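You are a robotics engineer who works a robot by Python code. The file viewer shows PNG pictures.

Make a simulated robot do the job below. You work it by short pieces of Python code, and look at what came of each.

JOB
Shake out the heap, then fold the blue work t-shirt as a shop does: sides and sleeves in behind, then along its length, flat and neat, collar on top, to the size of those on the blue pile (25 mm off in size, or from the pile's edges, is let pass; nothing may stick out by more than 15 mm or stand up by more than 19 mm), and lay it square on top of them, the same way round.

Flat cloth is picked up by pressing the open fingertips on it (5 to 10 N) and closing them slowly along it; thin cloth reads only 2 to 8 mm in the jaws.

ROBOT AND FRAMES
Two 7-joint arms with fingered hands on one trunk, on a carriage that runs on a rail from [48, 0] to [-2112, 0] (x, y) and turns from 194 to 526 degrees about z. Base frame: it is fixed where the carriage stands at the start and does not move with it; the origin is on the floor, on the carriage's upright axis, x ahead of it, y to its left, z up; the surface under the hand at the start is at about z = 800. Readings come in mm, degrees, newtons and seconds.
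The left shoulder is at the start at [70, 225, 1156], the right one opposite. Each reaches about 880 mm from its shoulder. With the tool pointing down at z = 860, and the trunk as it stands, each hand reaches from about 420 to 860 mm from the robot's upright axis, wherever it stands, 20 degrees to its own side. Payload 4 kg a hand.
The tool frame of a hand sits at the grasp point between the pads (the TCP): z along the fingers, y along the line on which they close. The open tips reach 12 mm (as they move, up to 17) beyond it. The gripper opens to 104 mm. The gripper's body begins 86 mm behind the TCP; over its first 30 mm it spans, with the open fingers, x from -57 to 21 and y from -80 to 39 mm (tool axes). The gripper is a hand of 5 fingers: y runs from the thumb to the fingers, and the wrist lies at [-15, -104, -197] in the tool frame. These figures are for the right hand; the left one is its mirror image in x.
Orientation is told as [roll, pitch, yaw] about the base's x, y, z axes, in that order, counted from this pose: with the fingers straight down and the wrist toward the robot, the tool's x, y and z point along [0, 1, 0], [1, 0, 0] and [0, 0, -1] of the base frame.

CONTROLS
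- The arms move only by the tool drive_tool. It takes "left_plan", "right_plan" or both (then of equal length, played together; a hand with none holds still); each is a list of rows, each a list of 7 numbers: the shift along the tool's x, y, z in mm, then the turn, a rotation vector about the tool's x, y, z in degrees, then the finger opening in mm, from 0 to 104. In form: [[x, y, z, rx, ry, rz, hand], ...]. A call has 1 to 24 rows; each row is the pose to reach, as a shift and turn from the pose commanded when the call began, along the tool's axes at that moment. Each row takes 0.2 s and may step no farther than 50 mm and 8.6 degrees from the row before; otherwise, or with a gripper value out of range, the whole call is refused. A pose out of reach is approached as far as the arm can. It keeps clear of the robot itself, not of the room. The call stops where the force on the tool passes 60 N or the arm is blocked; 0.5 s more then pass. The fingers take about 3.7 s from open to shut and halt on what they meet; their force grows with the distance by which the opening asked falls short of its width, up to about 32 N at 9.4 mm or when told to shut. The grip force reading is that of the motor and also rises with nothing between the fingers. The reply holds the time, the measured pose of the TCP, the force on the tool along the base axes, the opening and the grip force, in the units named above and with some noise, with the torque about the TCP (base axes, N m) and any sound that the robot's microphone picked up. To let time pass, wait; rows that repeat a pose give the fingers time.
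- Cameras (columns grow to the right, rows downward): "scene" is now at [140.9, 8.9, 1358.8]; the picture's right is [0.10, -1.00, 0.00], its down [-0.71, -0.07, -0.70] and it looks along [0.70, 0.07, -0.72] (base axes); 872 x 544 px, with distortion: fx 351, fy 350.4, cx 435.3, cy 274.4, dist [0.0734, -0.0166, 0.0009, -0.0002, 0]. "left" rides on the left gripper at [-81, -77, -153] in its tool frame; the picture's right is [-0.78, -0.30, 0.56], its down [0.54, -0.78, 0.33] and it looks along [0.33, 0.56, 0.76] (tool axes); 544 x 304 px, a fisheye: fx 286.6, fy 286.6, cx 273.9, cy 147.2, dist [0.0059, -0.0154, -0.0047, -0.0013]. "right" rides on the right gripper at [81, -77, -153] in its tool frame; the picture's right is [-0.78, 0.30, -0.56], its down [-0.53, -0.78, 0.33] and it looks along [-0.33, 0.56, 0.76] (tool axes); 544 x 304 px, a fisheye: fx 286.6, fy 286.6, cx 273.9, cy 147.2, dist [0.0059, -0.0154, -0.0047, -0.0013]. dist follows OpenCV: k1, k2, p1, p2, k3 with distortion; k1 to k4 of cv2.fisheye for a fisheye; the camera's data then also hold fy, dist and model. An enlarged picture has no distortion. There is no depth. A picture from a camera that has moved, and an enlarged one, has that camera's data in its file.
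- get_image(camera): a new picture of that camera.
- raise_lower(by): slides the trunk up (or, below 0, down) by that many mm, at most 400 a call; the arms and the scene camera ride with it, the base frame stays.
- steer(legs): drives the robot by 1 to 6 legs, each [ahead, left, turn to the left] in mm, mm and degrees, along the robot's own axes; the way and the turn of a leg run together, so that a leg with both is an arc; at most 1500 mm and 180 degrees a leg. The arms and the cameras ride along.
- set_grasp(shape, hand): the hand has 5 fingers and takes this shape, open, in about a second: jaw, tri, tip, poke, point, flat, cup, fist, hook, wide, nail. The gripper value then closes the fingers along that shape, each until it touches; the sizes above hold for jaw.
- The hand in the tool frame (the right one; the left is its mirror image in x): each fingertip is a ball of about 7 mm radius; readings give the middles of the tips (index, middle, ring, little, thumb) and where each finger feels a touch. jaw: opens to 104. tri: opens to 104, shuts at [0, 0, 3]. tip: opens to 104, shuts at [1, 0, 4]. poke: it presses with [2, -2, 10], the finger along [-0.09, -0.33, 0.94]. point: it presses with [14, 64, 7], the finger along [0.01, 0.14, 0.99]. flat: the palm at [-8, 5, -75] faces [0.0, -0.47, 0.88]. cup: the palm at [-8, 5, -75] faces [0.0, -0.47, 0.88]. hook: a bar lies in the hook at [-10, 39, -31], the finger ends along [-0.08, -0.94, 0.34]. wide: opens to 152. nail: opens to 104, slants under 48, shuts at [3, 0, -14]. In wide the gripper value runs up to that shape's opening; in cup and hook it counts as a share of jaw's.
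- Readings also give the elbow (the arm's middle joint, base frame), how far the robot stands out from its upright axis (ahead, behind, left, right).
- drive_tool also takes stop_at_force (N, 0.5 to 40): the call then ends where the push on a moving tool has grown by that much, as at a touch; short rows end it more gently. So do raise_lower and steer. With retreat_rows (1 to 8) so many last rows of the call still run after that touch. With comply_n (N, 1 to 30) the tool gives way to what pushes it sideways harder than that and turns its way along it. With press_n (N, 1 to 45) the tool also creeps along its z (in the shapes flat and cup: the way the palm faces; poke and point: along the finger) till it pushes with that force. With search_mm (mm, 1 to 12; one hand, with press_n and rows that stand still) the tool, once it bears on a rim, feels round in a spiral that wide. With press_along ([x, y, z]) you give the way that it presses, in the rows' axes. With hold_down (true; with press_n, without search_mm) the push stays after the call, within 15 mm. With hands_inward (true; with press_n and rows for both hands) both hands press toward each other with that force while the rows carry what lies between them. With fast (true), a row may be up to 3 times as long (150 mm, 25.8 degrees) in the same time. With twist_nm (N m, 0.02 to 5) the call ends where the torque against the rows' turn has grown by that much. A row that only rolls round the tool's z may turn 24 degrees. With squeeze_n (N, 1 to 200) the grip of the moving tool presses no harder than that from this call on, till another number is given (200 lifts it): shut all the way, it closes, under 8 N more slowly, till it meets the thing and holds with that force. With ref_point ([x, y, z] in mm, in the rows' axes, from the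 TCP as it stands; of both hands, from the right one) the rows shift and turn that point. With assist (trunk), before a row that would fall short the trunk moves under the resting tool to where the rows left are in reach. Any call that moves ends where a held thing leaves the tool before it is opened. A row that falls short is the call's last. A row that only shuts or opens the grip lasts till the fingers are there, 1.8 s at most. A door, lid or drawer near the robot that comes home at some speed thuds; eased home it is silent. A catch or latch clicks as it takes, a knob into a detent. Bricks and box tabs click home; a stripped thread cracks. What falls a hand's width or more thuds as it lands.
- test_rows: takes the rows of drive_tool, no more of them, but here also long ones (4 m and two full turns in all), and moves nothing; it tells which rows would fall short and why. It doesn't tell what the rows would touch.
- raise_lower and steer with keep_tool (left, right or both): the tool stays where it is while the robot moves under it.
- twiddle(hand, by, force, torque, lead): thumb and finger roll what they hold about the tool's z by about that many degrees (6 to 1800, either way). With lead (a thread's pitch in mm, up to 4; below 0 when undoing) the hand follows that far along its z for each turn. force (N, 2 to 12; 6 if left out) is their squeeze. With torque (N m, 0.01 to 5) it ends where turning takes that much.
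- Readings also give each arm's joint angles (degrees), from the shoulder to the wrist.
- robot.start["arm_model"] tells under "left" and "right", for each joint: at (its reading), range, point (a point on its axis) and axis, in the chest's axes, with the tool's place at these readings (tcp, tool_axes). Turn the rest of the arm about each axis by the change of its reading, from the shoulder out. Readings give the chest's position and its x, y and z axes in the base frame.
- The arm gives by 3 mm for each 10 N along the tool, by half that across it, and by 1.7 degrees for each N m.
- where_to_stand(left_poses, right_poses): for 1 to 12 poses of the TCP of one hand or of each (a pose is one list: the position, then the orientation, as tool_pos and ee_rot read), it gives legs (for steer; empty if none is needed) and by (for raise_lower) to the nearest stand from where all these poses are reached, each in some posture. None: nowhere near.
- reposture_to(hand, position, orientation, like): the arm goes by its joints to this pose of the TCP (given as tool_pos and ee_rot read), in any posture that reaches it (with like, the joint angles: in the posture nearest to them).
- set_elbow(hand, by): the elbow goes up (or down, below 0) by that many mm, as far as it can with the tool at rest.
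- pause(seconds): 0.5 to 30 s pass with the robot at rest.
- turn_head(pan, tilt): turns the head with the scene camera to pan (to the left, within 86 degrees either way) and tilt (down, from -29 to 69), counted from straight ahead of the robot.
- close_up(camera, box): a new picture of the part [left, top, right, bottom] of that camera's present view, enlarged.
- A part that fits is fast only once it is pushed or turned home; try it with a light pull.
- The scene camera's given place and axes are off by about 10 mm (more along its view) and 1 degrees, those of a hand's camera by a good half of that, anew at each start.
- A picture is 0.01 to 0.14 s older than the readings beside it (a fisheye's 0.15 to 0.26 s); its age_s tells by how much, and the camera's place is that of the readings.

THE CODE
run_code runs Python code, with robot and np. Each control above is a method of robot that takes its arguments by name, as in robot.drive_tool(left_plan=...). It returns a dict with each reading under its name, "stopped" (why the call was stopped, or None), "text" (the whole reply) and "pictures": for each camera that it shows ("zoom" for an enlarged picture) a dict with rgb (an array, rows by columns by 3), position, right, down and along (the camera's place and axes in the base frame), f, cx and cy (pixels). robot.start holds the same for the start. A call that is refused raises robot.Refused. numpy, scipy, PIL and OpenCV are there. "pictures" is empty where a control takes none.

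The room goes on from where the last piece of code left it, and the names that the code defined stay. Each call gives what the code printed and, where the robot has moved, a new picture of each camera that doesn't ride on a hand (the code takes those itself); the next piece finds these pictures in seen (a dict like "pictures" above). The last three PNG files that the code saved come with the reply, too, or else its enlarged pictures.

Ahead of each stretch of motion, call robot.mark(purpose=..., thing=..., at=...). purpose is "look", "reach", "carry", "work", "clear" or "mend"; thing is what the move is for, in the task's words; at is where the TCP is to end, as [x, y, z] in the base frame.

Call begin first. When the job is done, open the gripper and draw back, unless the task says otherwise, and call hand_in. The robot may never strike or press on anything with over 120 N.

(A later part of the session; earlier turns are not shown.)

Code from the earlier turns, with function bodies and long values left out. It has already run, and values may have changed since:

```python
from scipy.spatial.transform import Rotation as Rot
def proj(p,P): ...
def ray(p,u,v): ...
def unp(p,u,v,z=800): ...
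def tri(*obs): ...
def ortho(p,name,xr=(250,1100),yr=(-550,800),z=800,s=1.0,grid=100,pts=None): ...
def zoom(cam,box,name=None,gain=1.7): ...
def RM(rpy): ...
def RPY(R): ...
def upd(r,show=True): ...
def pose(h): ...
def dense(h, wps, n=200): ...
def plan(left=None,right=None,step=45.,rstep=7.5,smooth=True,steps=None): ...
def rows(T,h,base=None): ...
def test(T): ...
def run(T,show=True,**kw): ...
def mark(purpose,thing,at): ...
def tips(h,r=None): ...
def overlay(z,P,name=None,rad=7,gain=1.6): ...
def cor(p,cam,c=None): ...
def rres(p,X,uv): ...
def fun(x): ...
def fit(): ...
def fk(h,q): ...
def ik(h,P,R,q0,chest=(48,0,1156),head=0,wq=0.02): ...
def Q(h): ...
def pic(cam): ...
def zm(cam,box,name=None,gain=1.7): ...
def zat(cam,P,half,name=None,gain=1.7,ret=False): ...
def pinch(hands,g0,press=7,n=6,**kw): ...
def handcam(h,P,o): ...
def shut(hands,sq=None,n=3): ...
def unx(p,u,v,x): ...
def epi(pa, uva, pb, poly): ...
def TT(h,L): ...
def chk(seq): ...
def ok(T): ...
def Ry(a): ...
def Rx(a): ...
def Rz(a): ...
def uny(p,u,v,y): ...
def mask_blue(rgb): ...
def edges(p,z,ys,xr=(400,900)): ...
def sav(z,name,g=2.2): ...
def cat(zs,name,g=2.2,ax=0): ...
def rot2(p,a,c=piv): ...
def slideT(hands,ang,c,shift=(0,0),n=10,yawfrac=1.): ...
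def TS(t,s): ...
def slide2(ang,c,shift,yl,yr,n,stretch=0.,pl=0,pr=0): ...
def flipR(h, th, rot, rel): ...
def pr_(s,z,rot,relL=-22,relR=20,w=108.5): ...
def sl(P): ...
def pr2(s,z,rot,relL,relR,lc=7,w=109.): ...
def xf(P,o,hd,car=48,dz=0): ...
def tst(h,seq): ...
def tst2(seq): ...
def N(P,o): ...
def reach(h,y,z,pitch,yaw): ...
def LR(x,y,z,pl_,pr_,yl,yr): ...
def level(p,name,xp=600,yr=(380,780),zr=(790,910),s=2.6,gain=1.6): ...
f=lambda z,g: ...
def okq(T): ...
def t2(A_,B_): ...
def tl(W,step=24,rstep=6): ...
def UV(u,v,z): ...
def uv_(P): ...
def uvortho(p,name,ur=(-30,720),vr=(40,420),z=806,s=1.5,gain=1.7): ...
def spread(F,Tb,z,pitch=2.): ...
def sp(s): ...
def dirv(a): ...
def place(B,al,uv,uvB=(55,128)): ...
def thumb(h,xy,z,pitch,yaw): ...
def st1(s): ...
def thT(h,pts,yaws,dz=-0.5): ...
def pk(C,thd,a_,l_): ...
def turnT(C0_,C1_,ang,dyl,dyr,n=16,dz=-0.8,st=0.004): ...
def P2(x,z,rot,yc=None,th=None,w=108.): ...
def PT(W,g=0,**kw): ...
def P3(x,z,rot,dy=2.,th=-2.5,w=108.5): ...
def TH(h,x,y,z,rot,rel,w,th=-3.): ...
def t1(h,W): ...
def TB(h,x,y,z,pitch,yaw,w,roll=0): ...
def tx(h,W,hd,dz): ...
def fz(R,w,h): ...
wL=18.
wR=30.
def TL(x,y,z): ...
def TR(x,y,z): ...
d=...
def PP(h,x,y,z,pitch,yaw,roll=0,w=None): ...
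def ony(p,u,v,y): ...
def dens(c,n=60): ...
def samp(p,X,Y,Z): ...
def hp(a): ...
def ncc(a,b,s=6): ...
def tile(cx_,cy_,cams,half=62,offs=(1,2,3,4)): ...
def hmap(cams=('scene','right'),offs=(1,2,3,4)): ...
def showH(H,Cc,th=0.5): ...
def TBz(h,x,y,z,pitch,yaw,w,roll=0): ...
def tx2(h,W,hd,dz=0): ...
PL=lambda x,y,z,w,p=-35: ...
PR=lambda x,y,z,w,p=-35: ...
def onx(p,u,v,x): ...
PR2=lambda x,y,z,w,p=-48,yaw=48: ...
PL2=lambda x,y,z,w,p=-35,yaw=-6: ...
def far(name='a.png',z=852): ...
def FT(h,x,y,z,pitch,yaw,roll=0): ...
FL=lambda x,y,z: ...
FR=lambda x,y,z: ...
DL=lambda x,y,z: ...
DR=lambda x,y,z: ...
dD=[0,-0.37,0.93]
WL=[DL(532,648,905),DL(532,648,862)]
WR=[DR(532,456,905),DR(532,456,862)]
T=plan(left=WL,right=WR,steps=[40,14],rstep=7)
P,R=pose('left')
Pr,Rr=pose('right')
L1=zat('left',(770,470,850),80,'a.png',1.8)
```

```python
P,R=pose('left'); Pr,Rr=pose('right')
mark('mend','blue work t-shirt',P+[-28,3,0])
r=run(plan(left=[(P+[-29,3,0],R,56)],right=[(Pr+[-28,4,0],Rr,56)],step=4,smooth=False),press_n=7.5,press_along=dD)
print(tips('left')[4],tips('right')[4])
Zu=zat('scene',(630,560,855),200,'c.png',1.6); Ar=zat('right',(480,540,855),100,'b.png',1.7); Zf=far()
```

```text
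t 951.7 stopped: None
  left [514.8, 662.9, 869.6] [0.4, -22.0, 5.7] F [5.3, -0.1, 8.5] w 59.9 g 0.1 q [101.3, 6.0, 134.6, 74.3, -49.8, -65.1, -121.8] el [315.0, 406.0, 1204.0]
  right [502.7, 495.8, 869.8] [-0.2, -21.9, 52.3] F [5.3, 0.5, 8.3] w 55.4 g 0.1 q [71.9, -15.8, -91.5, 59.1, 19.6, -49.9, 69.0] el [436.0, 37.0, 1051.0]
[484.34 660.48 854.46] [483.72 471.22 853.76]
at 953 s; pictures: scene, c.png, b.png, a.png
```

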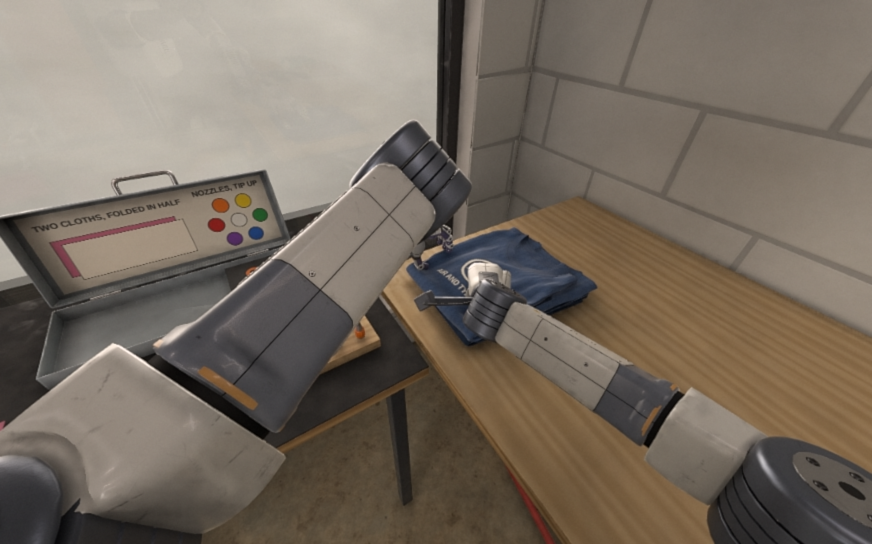

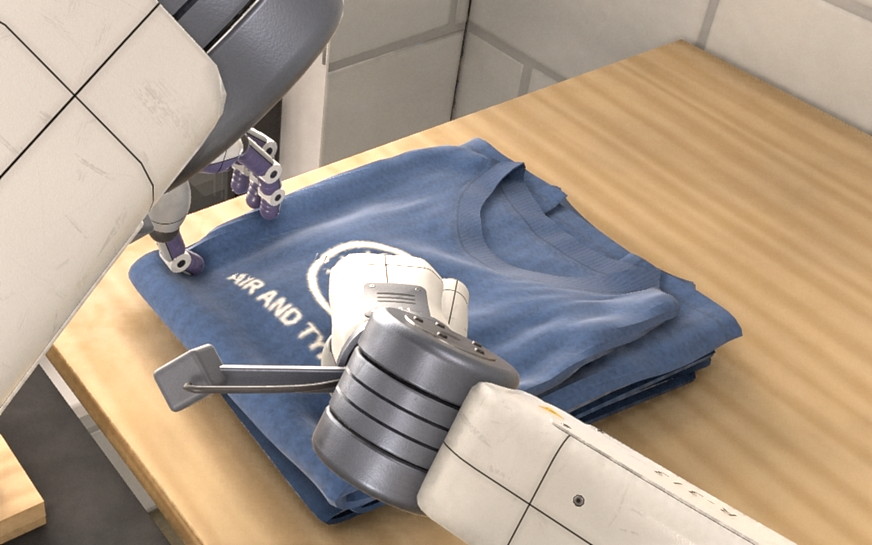

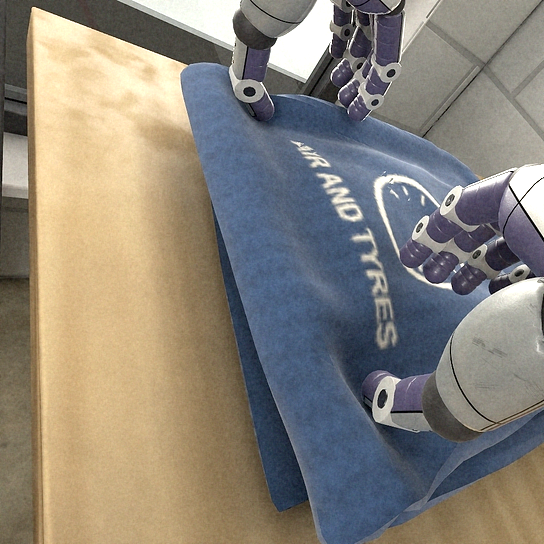

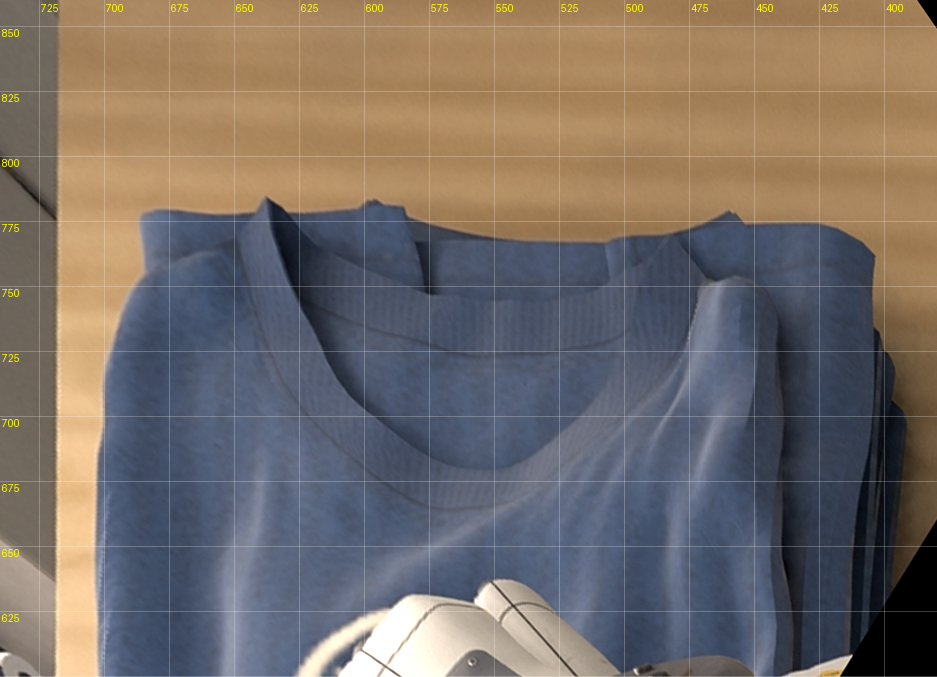

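```python
P,R=pose('left'); Pr,Rr=pose('right')
WL=[(P+[2,0,34],R,56),TL(720,660,886+145)]; WR=[(Pr+[2,0,34],Rr,56),TR(738,428,886+145)]
T=plan(left=WL,right=WR,steps=[12,42],rstep=7)
if ok(T):
    mark('reach','blue work t-shirt',TR(738,428,852)[0]); run(T,False)
    Zt=zat('scene',(630,560,855),200,'c.png',1.6)
    upd(robot.raise_lower(by=-145)); print(tips('left')[4],tips('right')[4])
    Ar=zat('right',(740,440,848),65,'b.png',1.9); Al=zat('left',(740,560,850),140,'a.png',1.8)
```

```text
t 958.0 stopped: None
  left [728.5, 664.0, 892.8] [20.4, -40.6, 8.6] F [0.0, -0.1, -0.3] w 17.6 g 0.0 q [105.7, -2.1, 143.4, 49.0, -24.9, -27.2, -138.6] el [333.0, 359.0, 1083.0]
  right [752.2, 435.3, 896.4] [25.5, -35.8, 24.4] F [0.5, 0.7, -0.8] w 30.2 g 0.0 q [85.0, -2.3, -85.7, 45.5, 22.8, -27.7, 84.6] el [495.0, -24.0, 978.0]
[717.51 663.38 879.  ] [736.7  429.78 881.01]
at 958 s; pictures: scene, c.png, b.png, a.png
```

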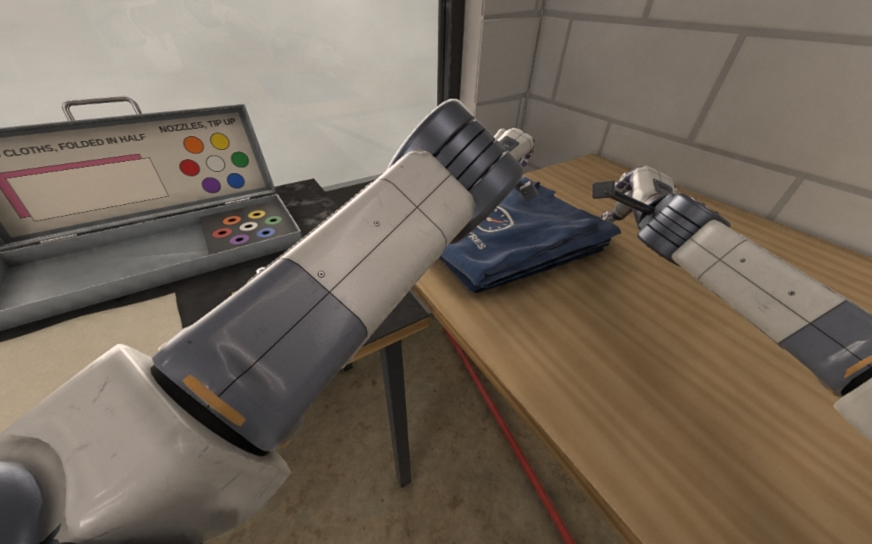

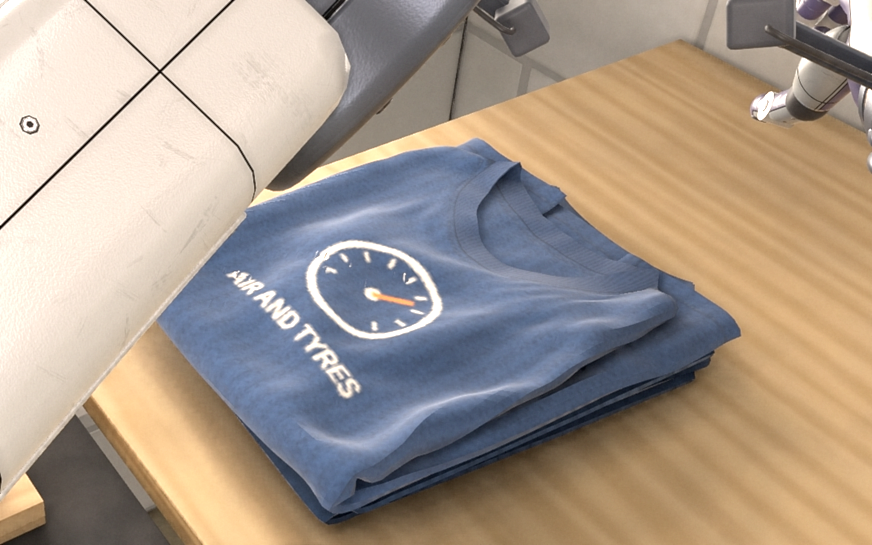

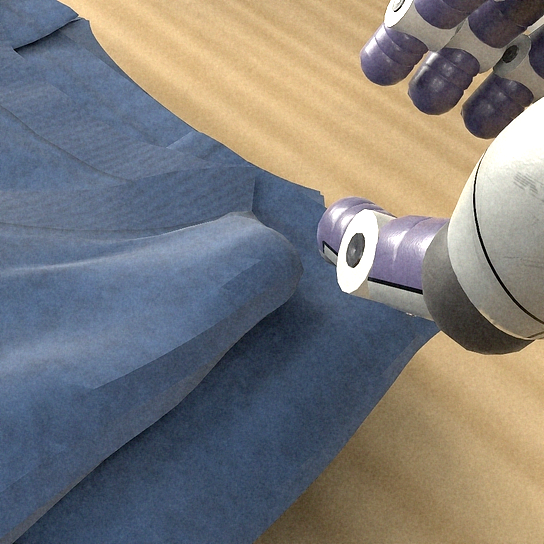

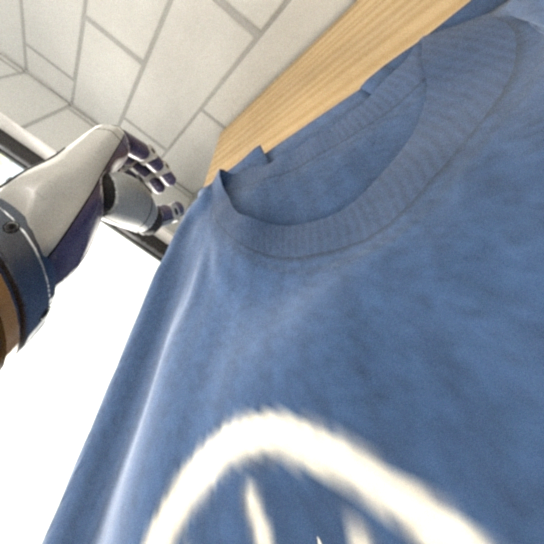

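```python
print('shoulder',[unp(Ar,u,v,853).round().tolist() for u,v in((255,213),(300,265),(295,292),(200,385))],'hem',[unp(Ar,u,v,845).round().tolist() for u,v in((435,332),(370,410),(270,530))])
W=[TR(758,429,865),TR(759,429,853)]
print(t1('right',W+[TR(760,447,850)]))
mark('mend','blue work t-shirt',TR(760,446,850)[0])
run(plan(right=W,steps=[14,6],smooth=False),False)
r=upd(robot.drive_tool(right_plan=[[0,0,0,0,0,0,wR]]*4,press_n=6,press_along=d.tolist())); print(tips('right')[4])
Ar=zat('right',(750,440,848),55,'b.png',1.9); Zu=zat('scene',(740,470,850),80,'c.png',1.6)
```

```text
shoulder [[753.0, 465.0, 853.0], [748.0, 444.0, 853.0], [739.0, 439.0, 853.0], [702.0, 436.0, 853.0]] hem [[768.0, 408.0, 845.0], [733.0, 408.0, 845.0], [696.0, 407.0, 845.0]]
every row is in reach
t 960.8 stopped: None
  left [727.7, 663.7, 893.0] [20.5, -40.7, 8.6] F [0.1, -0.1, -0.2] w 17.6 g 0.0 q [105.7, -2.1, 143.4, 49.0, -24.9, -27.2, -138.6] el [333.0, 359.0, 1083.0]
  right [773.9, 434.1, 864.2] [25.1, -35.9, 25.2] F [-0.2, -1.1, 4.7] w 29.7 g 0.1 q [82.5, -5.8, -85.9, 34.7, 23.9, -19.5, 81.1] el [483.0, -7.0, 964.0]
[759.38 430.45 850.05]
at 961 s; pictures: scene, b.png, c.png
```

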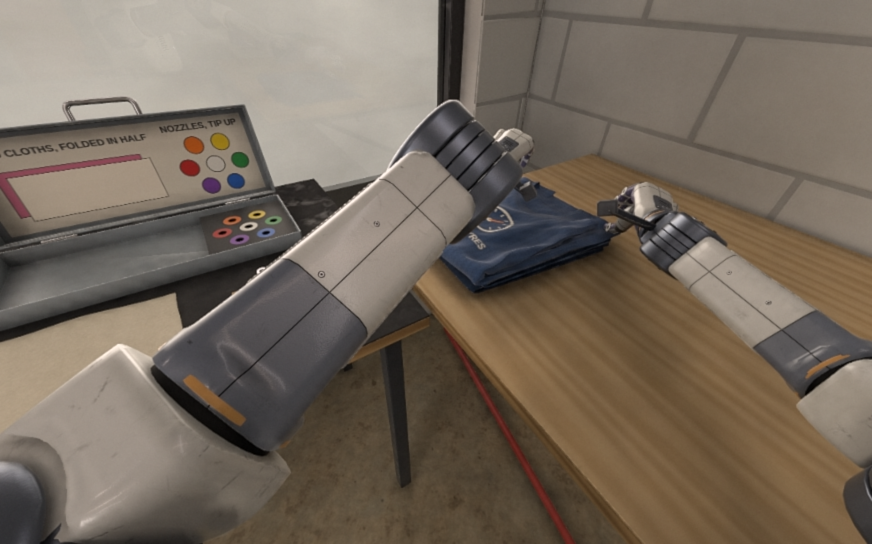

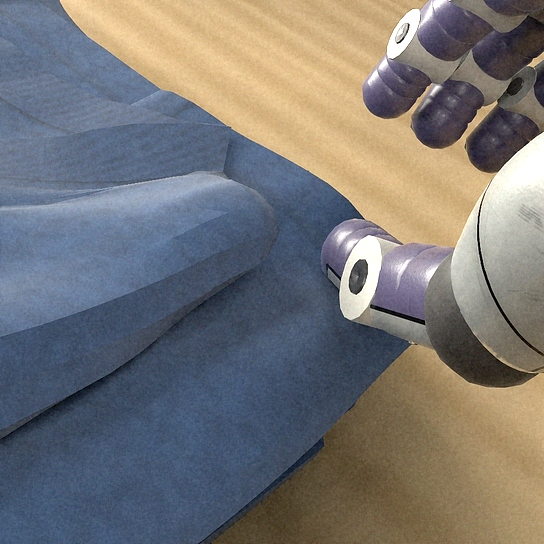

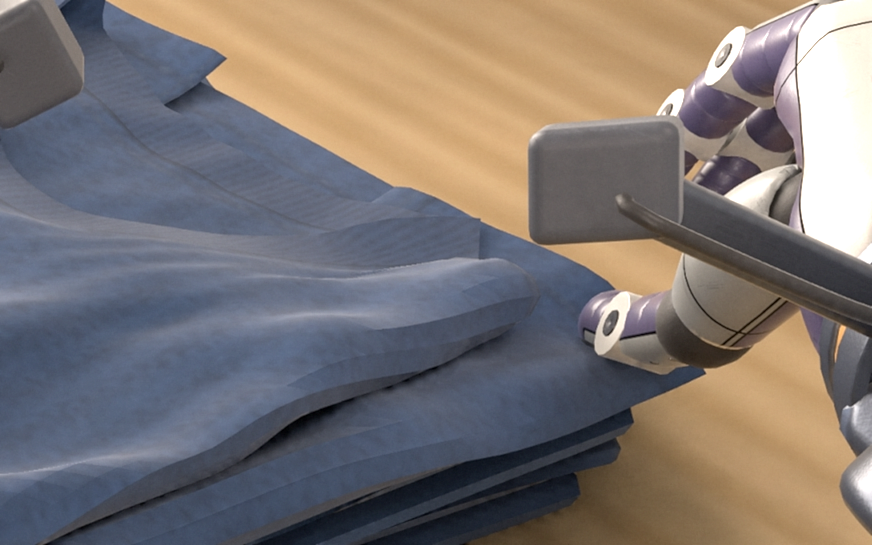

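```python
Pr,Rr=pose('right')
r=run(plan(right=[(Pr+[-1,20,0],Rr,wR)],step=3,smooth=False),press_n=6,press_along=d.tolist()); print(tips('right')[4])
Ar=zat('right',(750,450,848),65,'b.png',1.9); Zu=zat('scene',(700,500,850),130,'c.png',1.6)
print('hem',)
```

```text
t 962.5 stopped: None
  left [727.6, 663.7, 893.2] [20.5, -40.7, 8.6] F [0.0, -0.1, -0.3] w 17.6 g 0.1 q [105.7, -2.1, 143.4, 49.0, -24.9, -27.2, -138.6] el [333.0, 359.0, 1083.0]
  right [774.0, 452.1, 865.9] [24.9, -35.9, 25.3] F [1.3, -2.9, 6.6] w 31.9 g 0.1 q [83.5, -12.6, -87.7, 22.8, 32.6, -15.0, 73.9] el [461.0, 27.0, 970.0]
[757.49 446.24 850.07]
hem
at 963 s; pictures: scene, b.png, c.png
```

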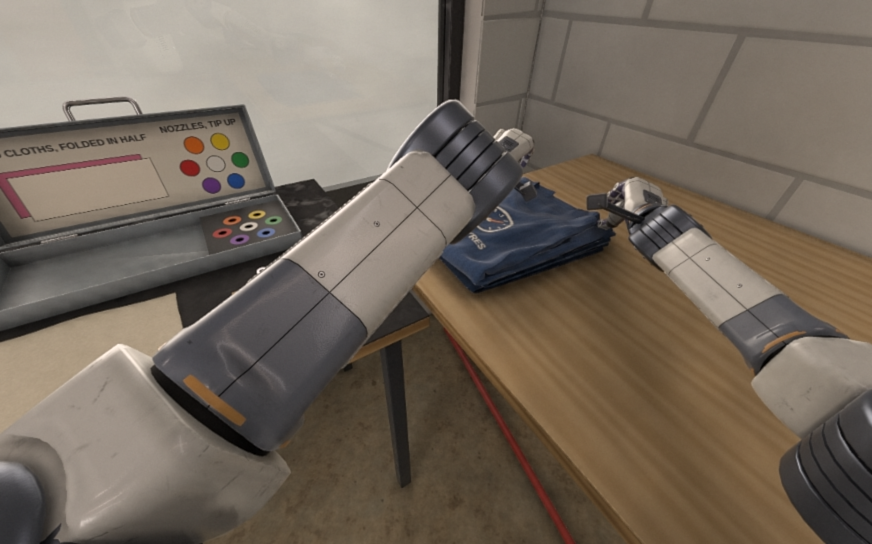

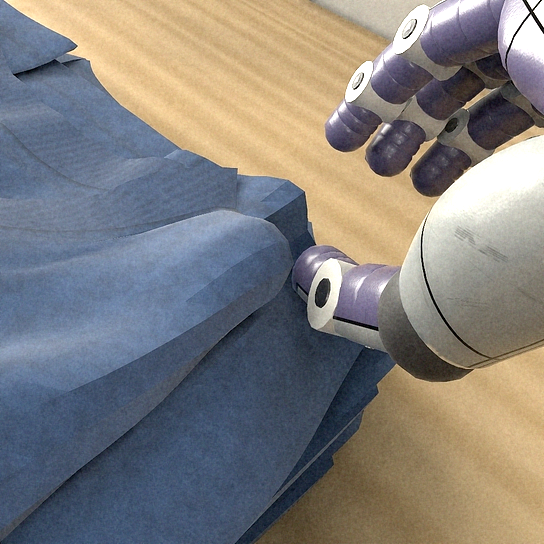

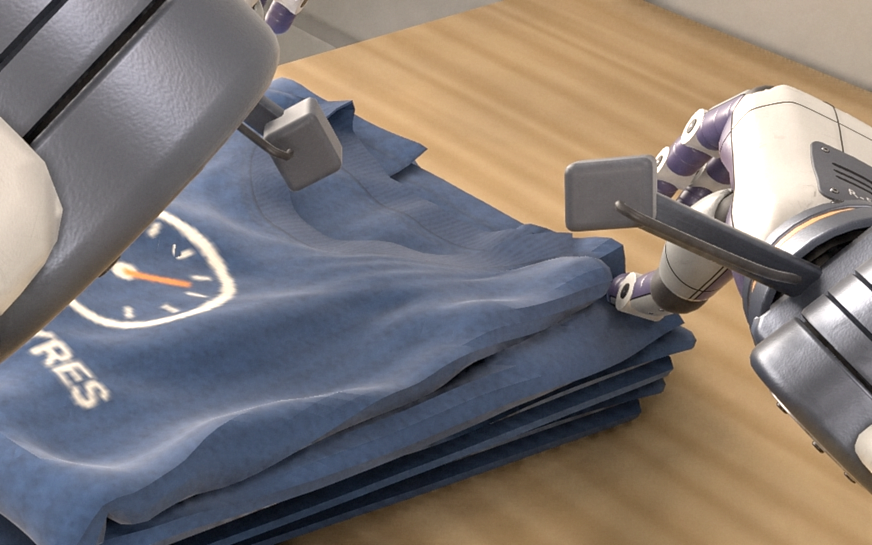

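```python
WR=[TR(757,446,882),TR(716,464,882),TR(712,464,858)]; WL=[TL(719,662,878),TL(722,662,872),TL(722,662,859)]
mark('reach','blue work t-shirt',WR[-1][0])
run(plan(left=WL,right=WR,steps=[12,20,9],smooth=True),False)
r=upd(robot.drive_tool(left_plan=[[0,0,0,0,0,0,wL]]*4,right_plan=[[0,0,0,0,0,0,wR]]*4,press_n=3.5,press_along=d.tolist())); print(tips('left')[4],tips('right')[4])
Al=zat('left',(760,620,855),80,'a.png',1.8); Ar=zat('right',(750,530,855),100,'b.png',1.8)
Zu=zat('scene',(640,560,855),190,'c.png',1.6)
```

```text
t 966.2 stopped: None
  left [734.1, 662.6, 867.8] [21.0, -41.0, 7.7] F [0.2, -0.3, 1.5] w 19.3 g 0.0 q [102.2, -1.3, 144.1, 45.8, -21.4, -27.3, -142.4] el [335.0, 365.0, 1062.0]
  right [727.7, 472.8, 868.6] [25.1, -35.9, 24.7] F [1.0, 1.6, 2.7] w 30.2 g 0.0 q [81.8, -10.2, -83.8, 37.1, 16.3, -26.5, 86.8] el [468.0, 15.0, 961.0]
[723.05 661.94 855.35] [712.44 466.89 853.82]
at 966 s; pictures: scene, a.png, b.png, c.png
```

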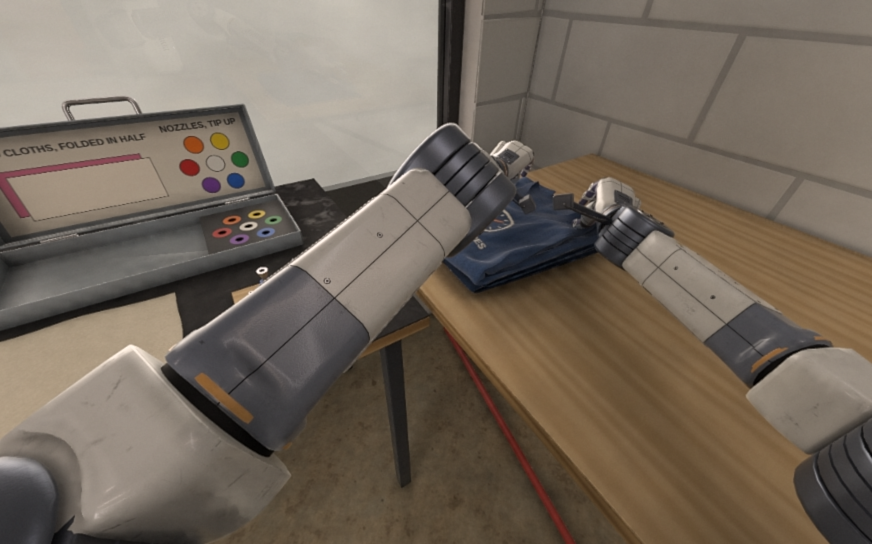

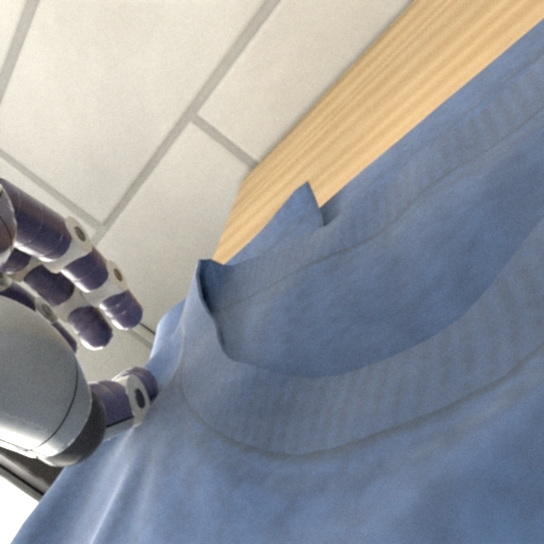

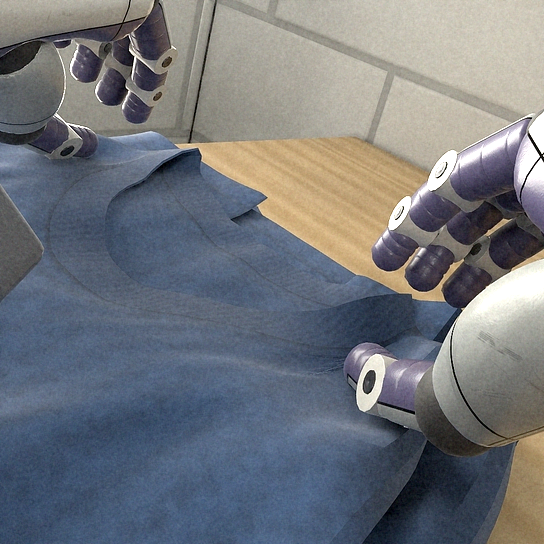

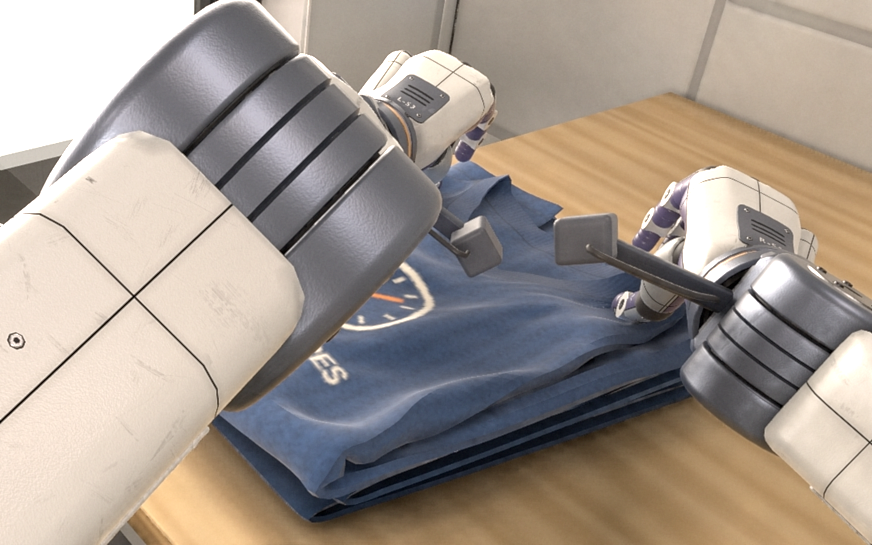

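```python
print('before tipL',tri((Zu,510,176),(Ar,199,149),(Al,200,261))[0].round(),'flap',tri((Zu,562,207),(Ar,267,197),(Al,308,182))[0].round(),'tipR',unp(Ar,412,295,856).round(),'fold',unp(Zu,318,495,842).round())
P,R=pose('left'); Pr,Rr=pose('right')
mark('work','blue work t-shirt',P+[26,-3,0])
r=run(plan(left=[(P+[26,-3,0],R,wL)],right=[(Pr+[33,-15,0],Rr,wR)],step=3.5,smooth=False),press_n=3.8,press_along=d.tolist())
print(tips('left')[4],tips('right')[4])
Al=zat('left',(780,620,855),80,'a.png',1.8); Ar=zat('right',(770,530,855),100,'b.png',1.8)
Zu=zat('scene',(640,560,855),190,'c.png',1.6)
```

```text
before tipL [769. 630. 863.] flap [778. 583. 855.] tipR [770. 482. 856.] fold [442. 436. 842.]
t 969.0 stopped: None
  left [758.1, 659.6, 867.2] [21.0, -40.9, 7.8] F [-2.0, 0.2, 2.5] w 19.0 g 0.0 q [97.7, 0.6, 144.4, 34.1, -25.0, -20.3, -138.0] el [334.0, 376.0, 1035.0]
  right [758.0, 459.2, 868.5] [24.9, -36.1, 25.0] F [-2.4, 1.8, 3.3] w 31.9 g 0.0 q [82.6, -11.1, -84.4, 29.3, 23.1, -19.9, 80.2] el [466.0, 20.0, 965.0]
[746.6  659.32 853.98] [742.39 452.92 852.67]
at 970 s; pictures: scene, a.png, b.png, c.png
```

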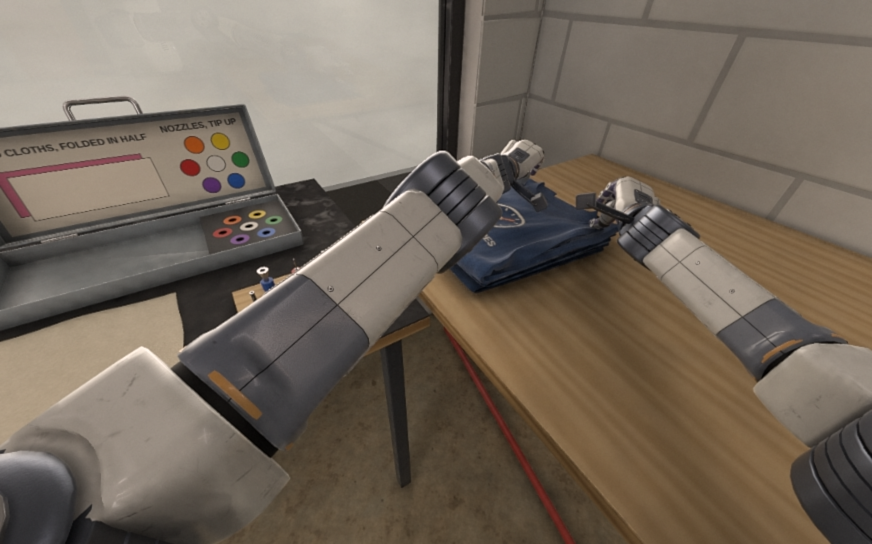

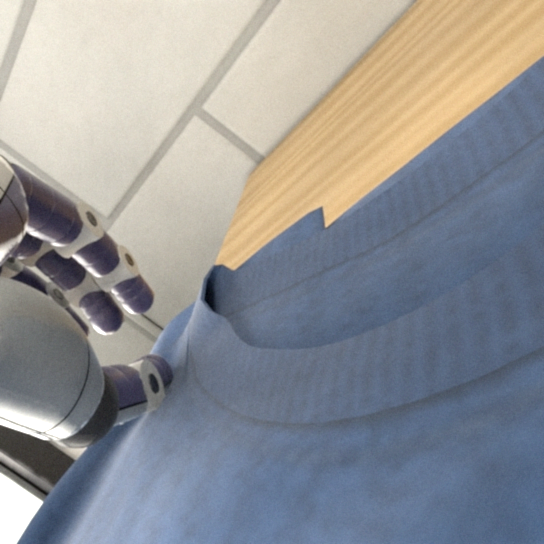

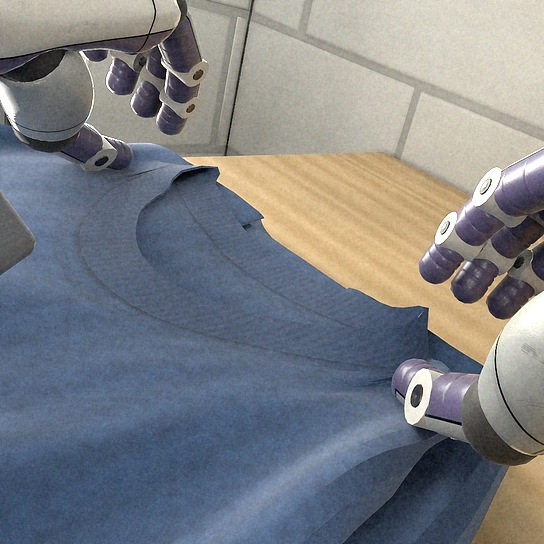

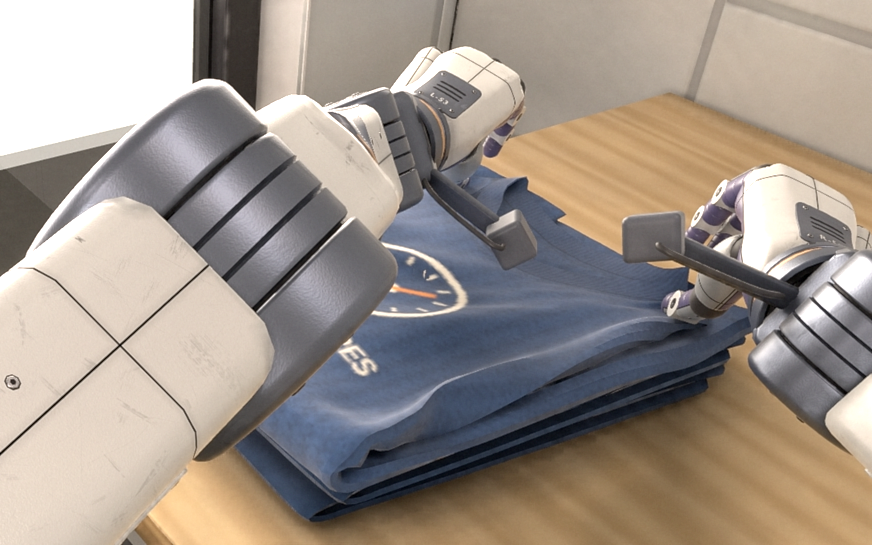

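```python
print('tipL',tri((Zu,527,177),(Ar,218,168),(Al,215,266))[0].round(),'flap',tri((Zu,566,213),(Ar,264,218),(Al,322,206))[0].round(),'tipR',unp(Ar,428,308,856).round(),'fold',unp(Zu,330,485,845).round(),'hub',unp(Zu,391,288,856).round())
print('hemR edge',unp(Ar,505,470,846).round(),unp(Ar,475,540,846).round(),'hem far',unp(Ar,470,360,847).round(),'top edge',unp(Ar,420,450,853).round(),unp(Ar,365,530,853).round())
ortho(Zu,'a.png',xr=(420,840),yr=(380,740),z=852,s=2.2,grid=25)
Ar2=zat('right',(760,445,850),60,'b.png',1.9)
```

```text
tipL [789. 630. 857.] flap [783. 582. 849.] tipR [785. 475. 856.] fold [450. 436. 845.] hub [594. 559. 856.]
hemR edge [743. 412. 846.] [714. 408. 846.] hem far [783. 448. 847.] top edge [719. 434. 853.] [688. 429. 853.]
at 973 s; pictures: a.png, b.png
```

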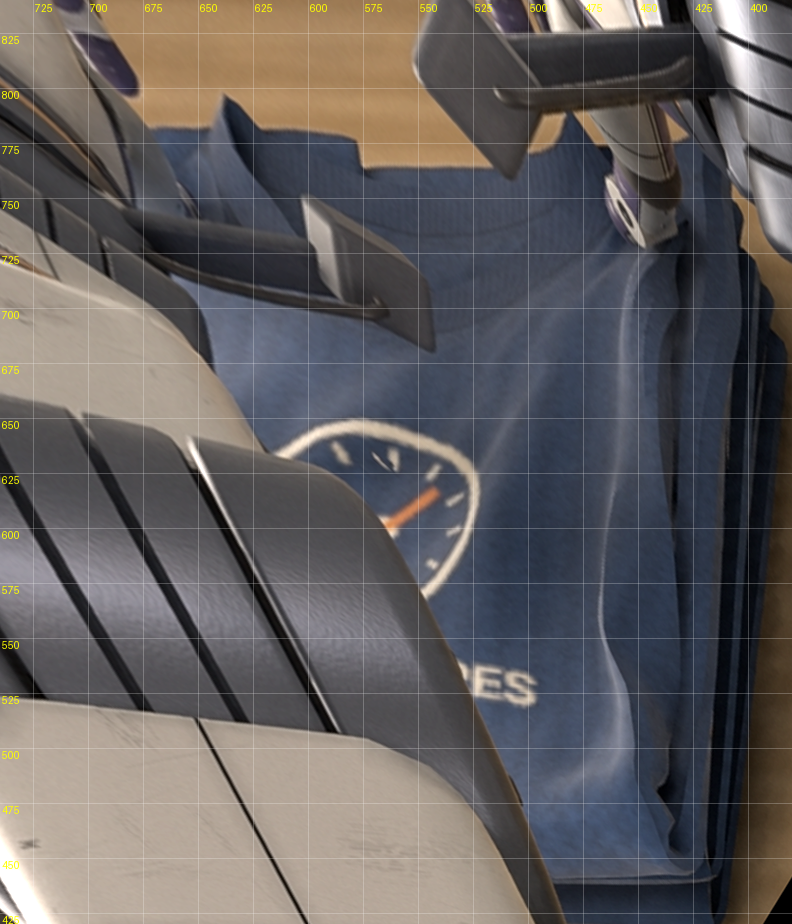

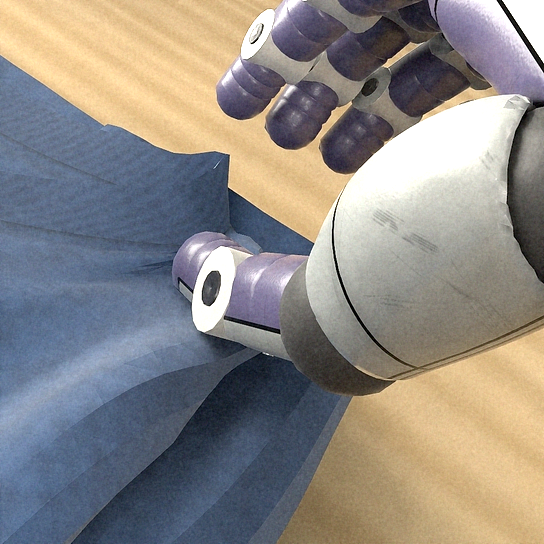

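```python
P,R=pose('left'); Pr,Rr=pose('right')
WL=[(P+[0.4,0,0],R,wL),(P+[17,1,0],R,wL)]; WR=[(Pr+[0.4,0,0],Rr,wR),(Pr+[19,7,0],Rr,wR)]
print(t1('left',WL),t1('right',WR))
mark('work','blue work t-shirt',WL[-1][0])
r=run(plan(left=WL,right=WR,steps=[0.14,3],smooth=False),press_n=7,press_along=d.tolist())
print(tips('left')[4],tips('right')[4]); print([l for l in r['text'].split('\n') if 'reach' in l])
Al=zat('left',(790,620,855),80,'a.png',1.8); Ar=zat('right',(780,530,855),100,'b.png',1.8)
Zu=zat('scene',(640,560,855),190,'c.png',1.6)
```

```text
every row is in reach right hand would fall short: row 3 (row 3: the arm is stretched; short by 6.0 mm and 0.0 degrees; no clear posture reaches the las
t 978.6 stopped: None
  left [772.3, 659.7, 866.5] [21.2, -41.1, 7.7] F [-4.8, -0.4, 6.9] w 18.8 g 0.1 q [92.4, 3.9, 146.0, 20.7, -34.9, -13.7, -128.7] el [326.0, 394.0, 1003.0]
  right [769.6, 462.6, 867.2] [25.0, -36.1, 25.0] F [-3.7, 0.3, 7.0] w 30.5 g 0.0 q [83.4, -19.5, -84.5, 10.6, 44.0, -11.1, 58.9] el [434.0, 58.0, 972.0]
[760.84 659.45 853.24] [752.8  457.36 851.74]
['right hand out of reach, approached as far as the arm can: row 9 (row 9: the arm is stretched; short by 2.0 mm and 0.0 degrees)']
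at 980 s; pictures: scene, a.png, b.png, c.png
```

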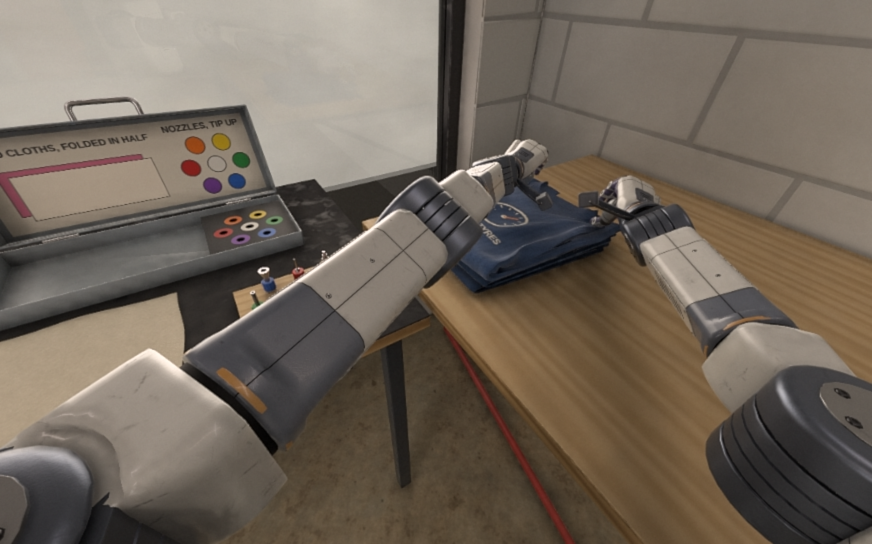

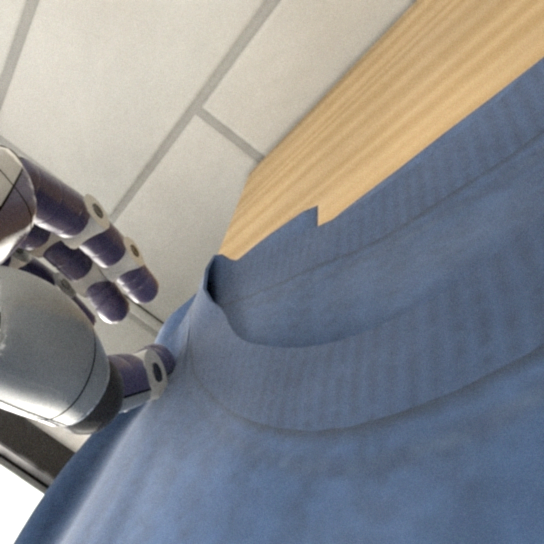

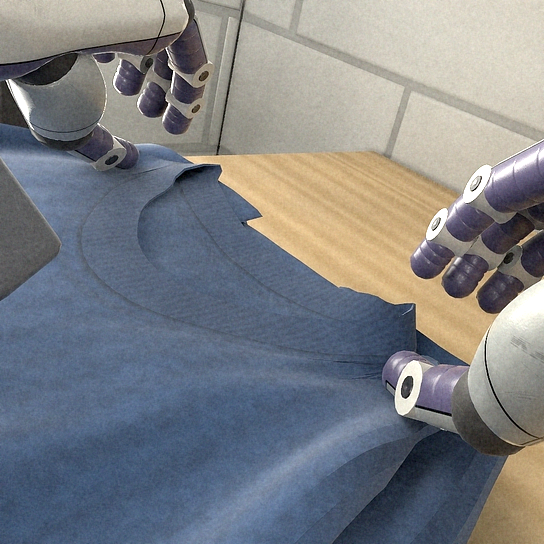

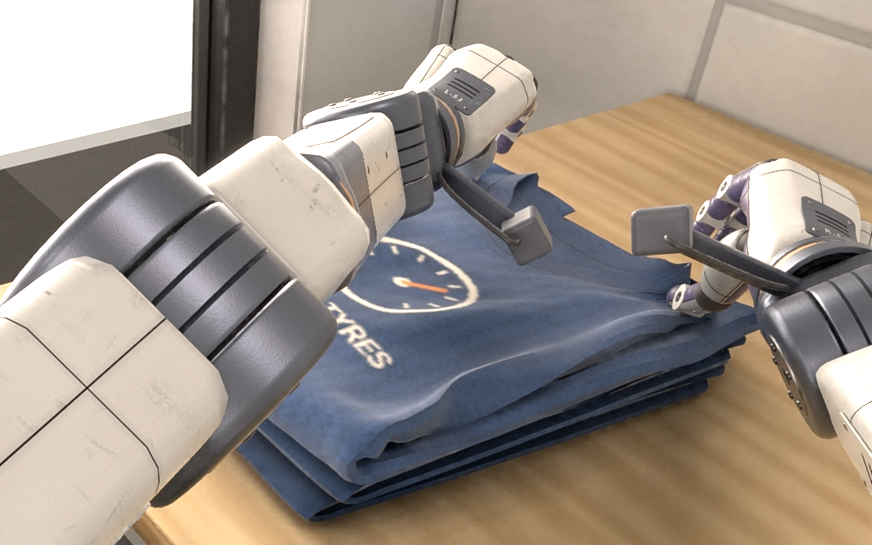

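```python
print('tipL',tri((Zu,538,173),(Ar,220,166),(Al,216,255))[0].round(),'flap',tri((Zu,575,209),(Ar,262,216),(Al,317,206))[0].round(),'tipR',unp(Ar,415,304,856).round(),'fold',unp(Zu,349,475,848).round(),'hub',unp(Zu,402,282,856).round(),'hemR',unp(Zu,759,326,848).round())
ortho(Zu,'a.png',xr=(420,840),yr=(380,740),z=852,s=2.2,grid=25)
```

```text
tipL [799. 628. 858.] flap [795. 584. 849.] tipR [791. 479. 856.] fold [461. 434. 848.] hub [606. 561. 856.] hemR [774. 413. 848.]
at 980 s; pictures: a.png
```

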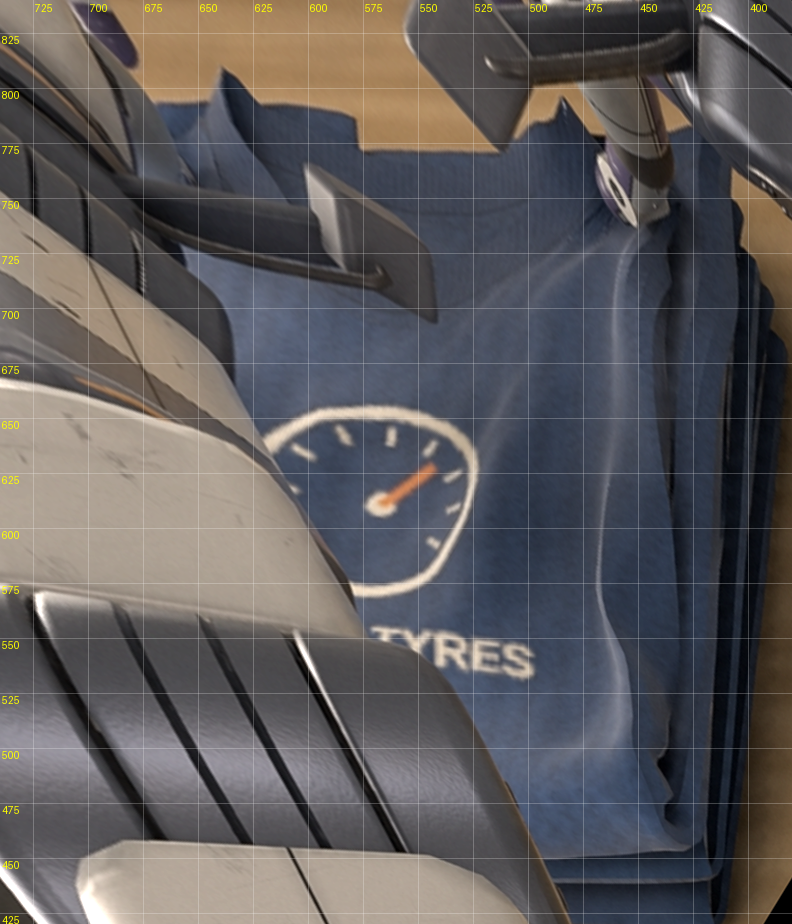

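```python
tl=tips('left')[4]; tr=tips('right')[4]; P,R=pose('left'); Pr,Rr=pose('right')
def rollto(P,R,t,dx,ang):
    Rn=R@Rot.from_euler('x',ang,degrees=True).as_matrix(); return t+dx-Rn@(R.T@(t-P)),Rn
for ang in (8,-8):
    a=rollto(P,R,tl,np.array([9,2,0]),ang); b=rollto(Pr,Rr,tr,np.array([12,2,0]),ang*1.5)
    print(ang,(a[0]+a[1]@[15,-104,-197]).round(),(b[0]+b[1]@[-15,-104,-197]).round(),t1('left',[a+(wL,)]),'|',t1('right',[b+(wR,)]))
```

```text
8 [604. 576. 967.] [682. 306. 980.] left hand would fall short: row 1, 2 (row 1: joint 3 at its end (1 is at the shoulder); short by 4.0 mm and 3.0 degrees; no clear  | right hand would fall short: row 1, 2 (row 1: the arm is stretched; short by 9.0 mm and 6.0 degrees; no clear posture reaches the 
-8 [576. 581. 913.] [632. 298. 906.] every row is in reach | right hand would fall short: row 1, 2 (row 1: the arm would meet the robot's body; short by 4.0 mm and 4.0 degrees; another postur
at 983 s; pictures: scene
```

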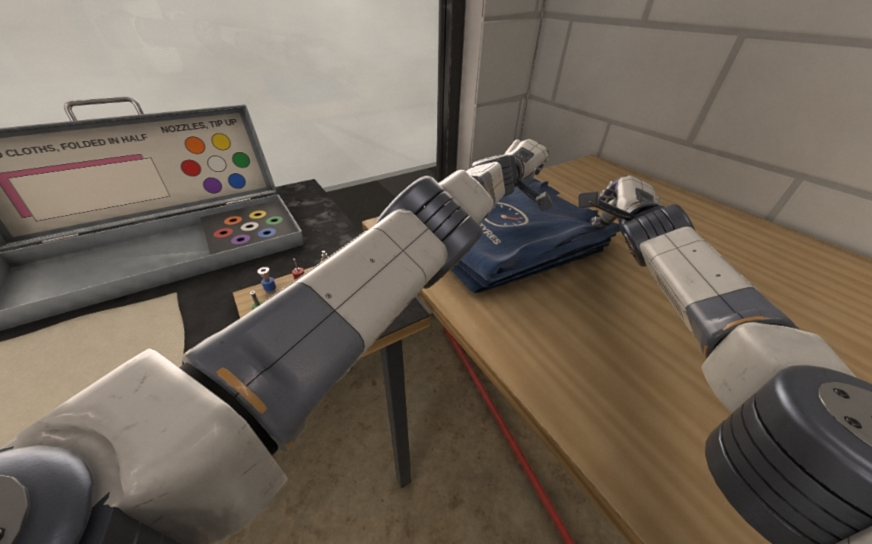

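```python
for ang in (0,-2,-4):
    a=rollto(P,R,tl,np.array([8,2,0]),ang); print('L',ang,(a[0]+a[1]@[15,-104,-197]).round(),(a[0]+a[1]@[-81,-77,-153]).round(),t1('left',[a+(wL,)]))
for ang in (-4,-7,-10):
  for dy in (0,-3):
    b=rollto(Pr,Rr,tr,np.array([11,dy,0]),ang); print('R',ang,dy,(b[0]+b[1]@[-15,-104,-197]).round(),t1('right',[b+(wR,)])[:110])
```

```text
L 0 [587. 578. 941.] [666. 514. 901.] left hand would fall short: row 1 (row 1: joint 3 at its end (1 is at the shoulder); short by 4.0 mm and 0.0 degrees; the last pos
L -2 [584. 578. 934.] [664. 515. 896.] every row is in reach
L -4 [581. 579. 927.] [661. 515. 891.] every row is in reach
R -4 0 [645. 295. 932.] right hand would fall short: row 1 (row 1: the arm is stretched; short by 11.0 mm and 4.0 degrees; the last po
R -4 -3 [645. 292. 932.] right hand would fall short: row 1 (row 1: the arm is stretched; short by 6.0 mm and 2.0 degrees; the last pos
R -7 0 [639. 295. 923.] right hand would fall short: row 2 (row 2: the arm is stretched; short by 5.0 mm and 3.0 degrees; the last pos
R -7 -3 [639. 292. 923.] right hand would fall short: row 2 (row 2: the arm would meet the robot's body; short by 8.0 mm and 5.0 degree
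R -10 0 [634. 295. 913.] right hand would fall short: row 1, 2 (row 1: the arm would meet the robot's body; short by 4.0 mm and 3.0 deg
R -10 -3 [634. 292. 913.] right hand would fall short: row 1, 2 (row 1: the arm would meet the robot's body; short by 4.0 mm and 4.0 deg
at 986 s; pictures: scene
```

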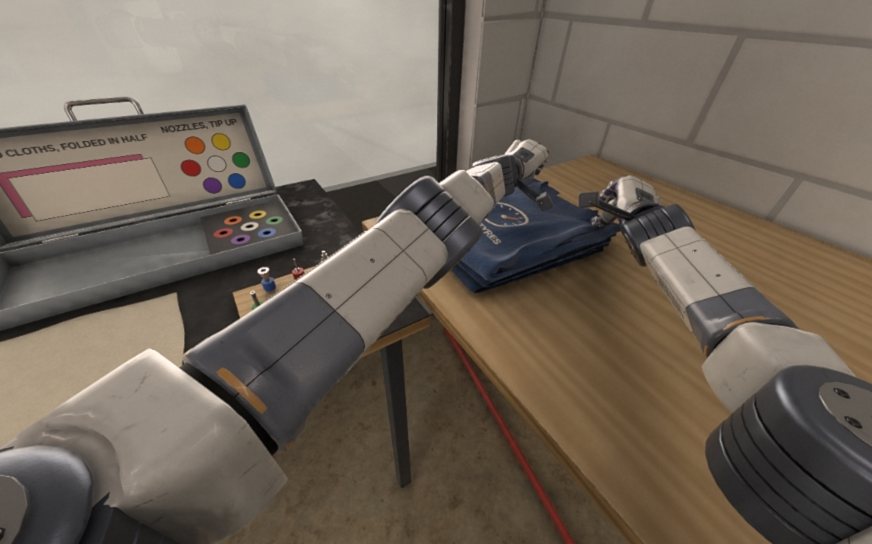

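```python
WL=[TL(757,660,876),TL(733,664,876),TL(730,665,857)]; WR=[TR(749,456,878),TR(730,450,878),TR(727,449,856)]
mark('work','blue work t-shirt',TL(752,666,855)[0])
run(plan(left=WL,right=WR,steps=[11,14,8],smooth=True),False)
r=upd(robot.drive_tool(left_plan=[[0,0,0,0,0,0,wL]]*4,right_plan=[[0,0,0,0,0,0,wR]]*4,press_n=7,press_along=d.tolist()),False); print(tips('left')[4],tips('right')[4])
Z0=zat('scene',(640,560,855),190,'b.png',1.6)
P,R=pose('left'); Pr,Rr=pose('right')
r=run(plan(left=[(P+[21,2,0],R,wL)],right=[(Pr+[18,1,0],Rr,wR)],step=3,smooth=False),press_n=7,press_along=d.tolist())
print(tips('left')[4],tips('right')[4])
Zu=zat('scene',(640,560,855),190,'c.png',1.6); ortho(Zu,'a.png',xr=(420,840),yr=(380,740),z=852,s=2.2,grid=25)
```

```text
[734.93 664.46 854.89] [733.31 450.91 853.47]
t 992.2 stopped: None
  left [762.3, 667.9, 868.3] [21.3, -41.0, 7.7] F [-3.4, -0.4, 5.6] w 18.8 g 0.0 q [93.5, 1.7, 136.2, 26.5, -27.9, -18.1, -126.4] el [331.0, 385.0, 1012.0]
  right [761.4, 458.0, 870.1] [25.1, -36.1, 25.1] F [-3.2, 2.3, 6.7] w 31.4 g 0.1 q [83.7, -11.7, -88.3, 27.0, 26.9, -17.9, 80.7] el [464.1, 23.0, 971.0]
[751.31 666.18 853.96] [744.11 451.04 852.34]
at 992 s; pictures: scene, b.png, c.png, a.png
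```

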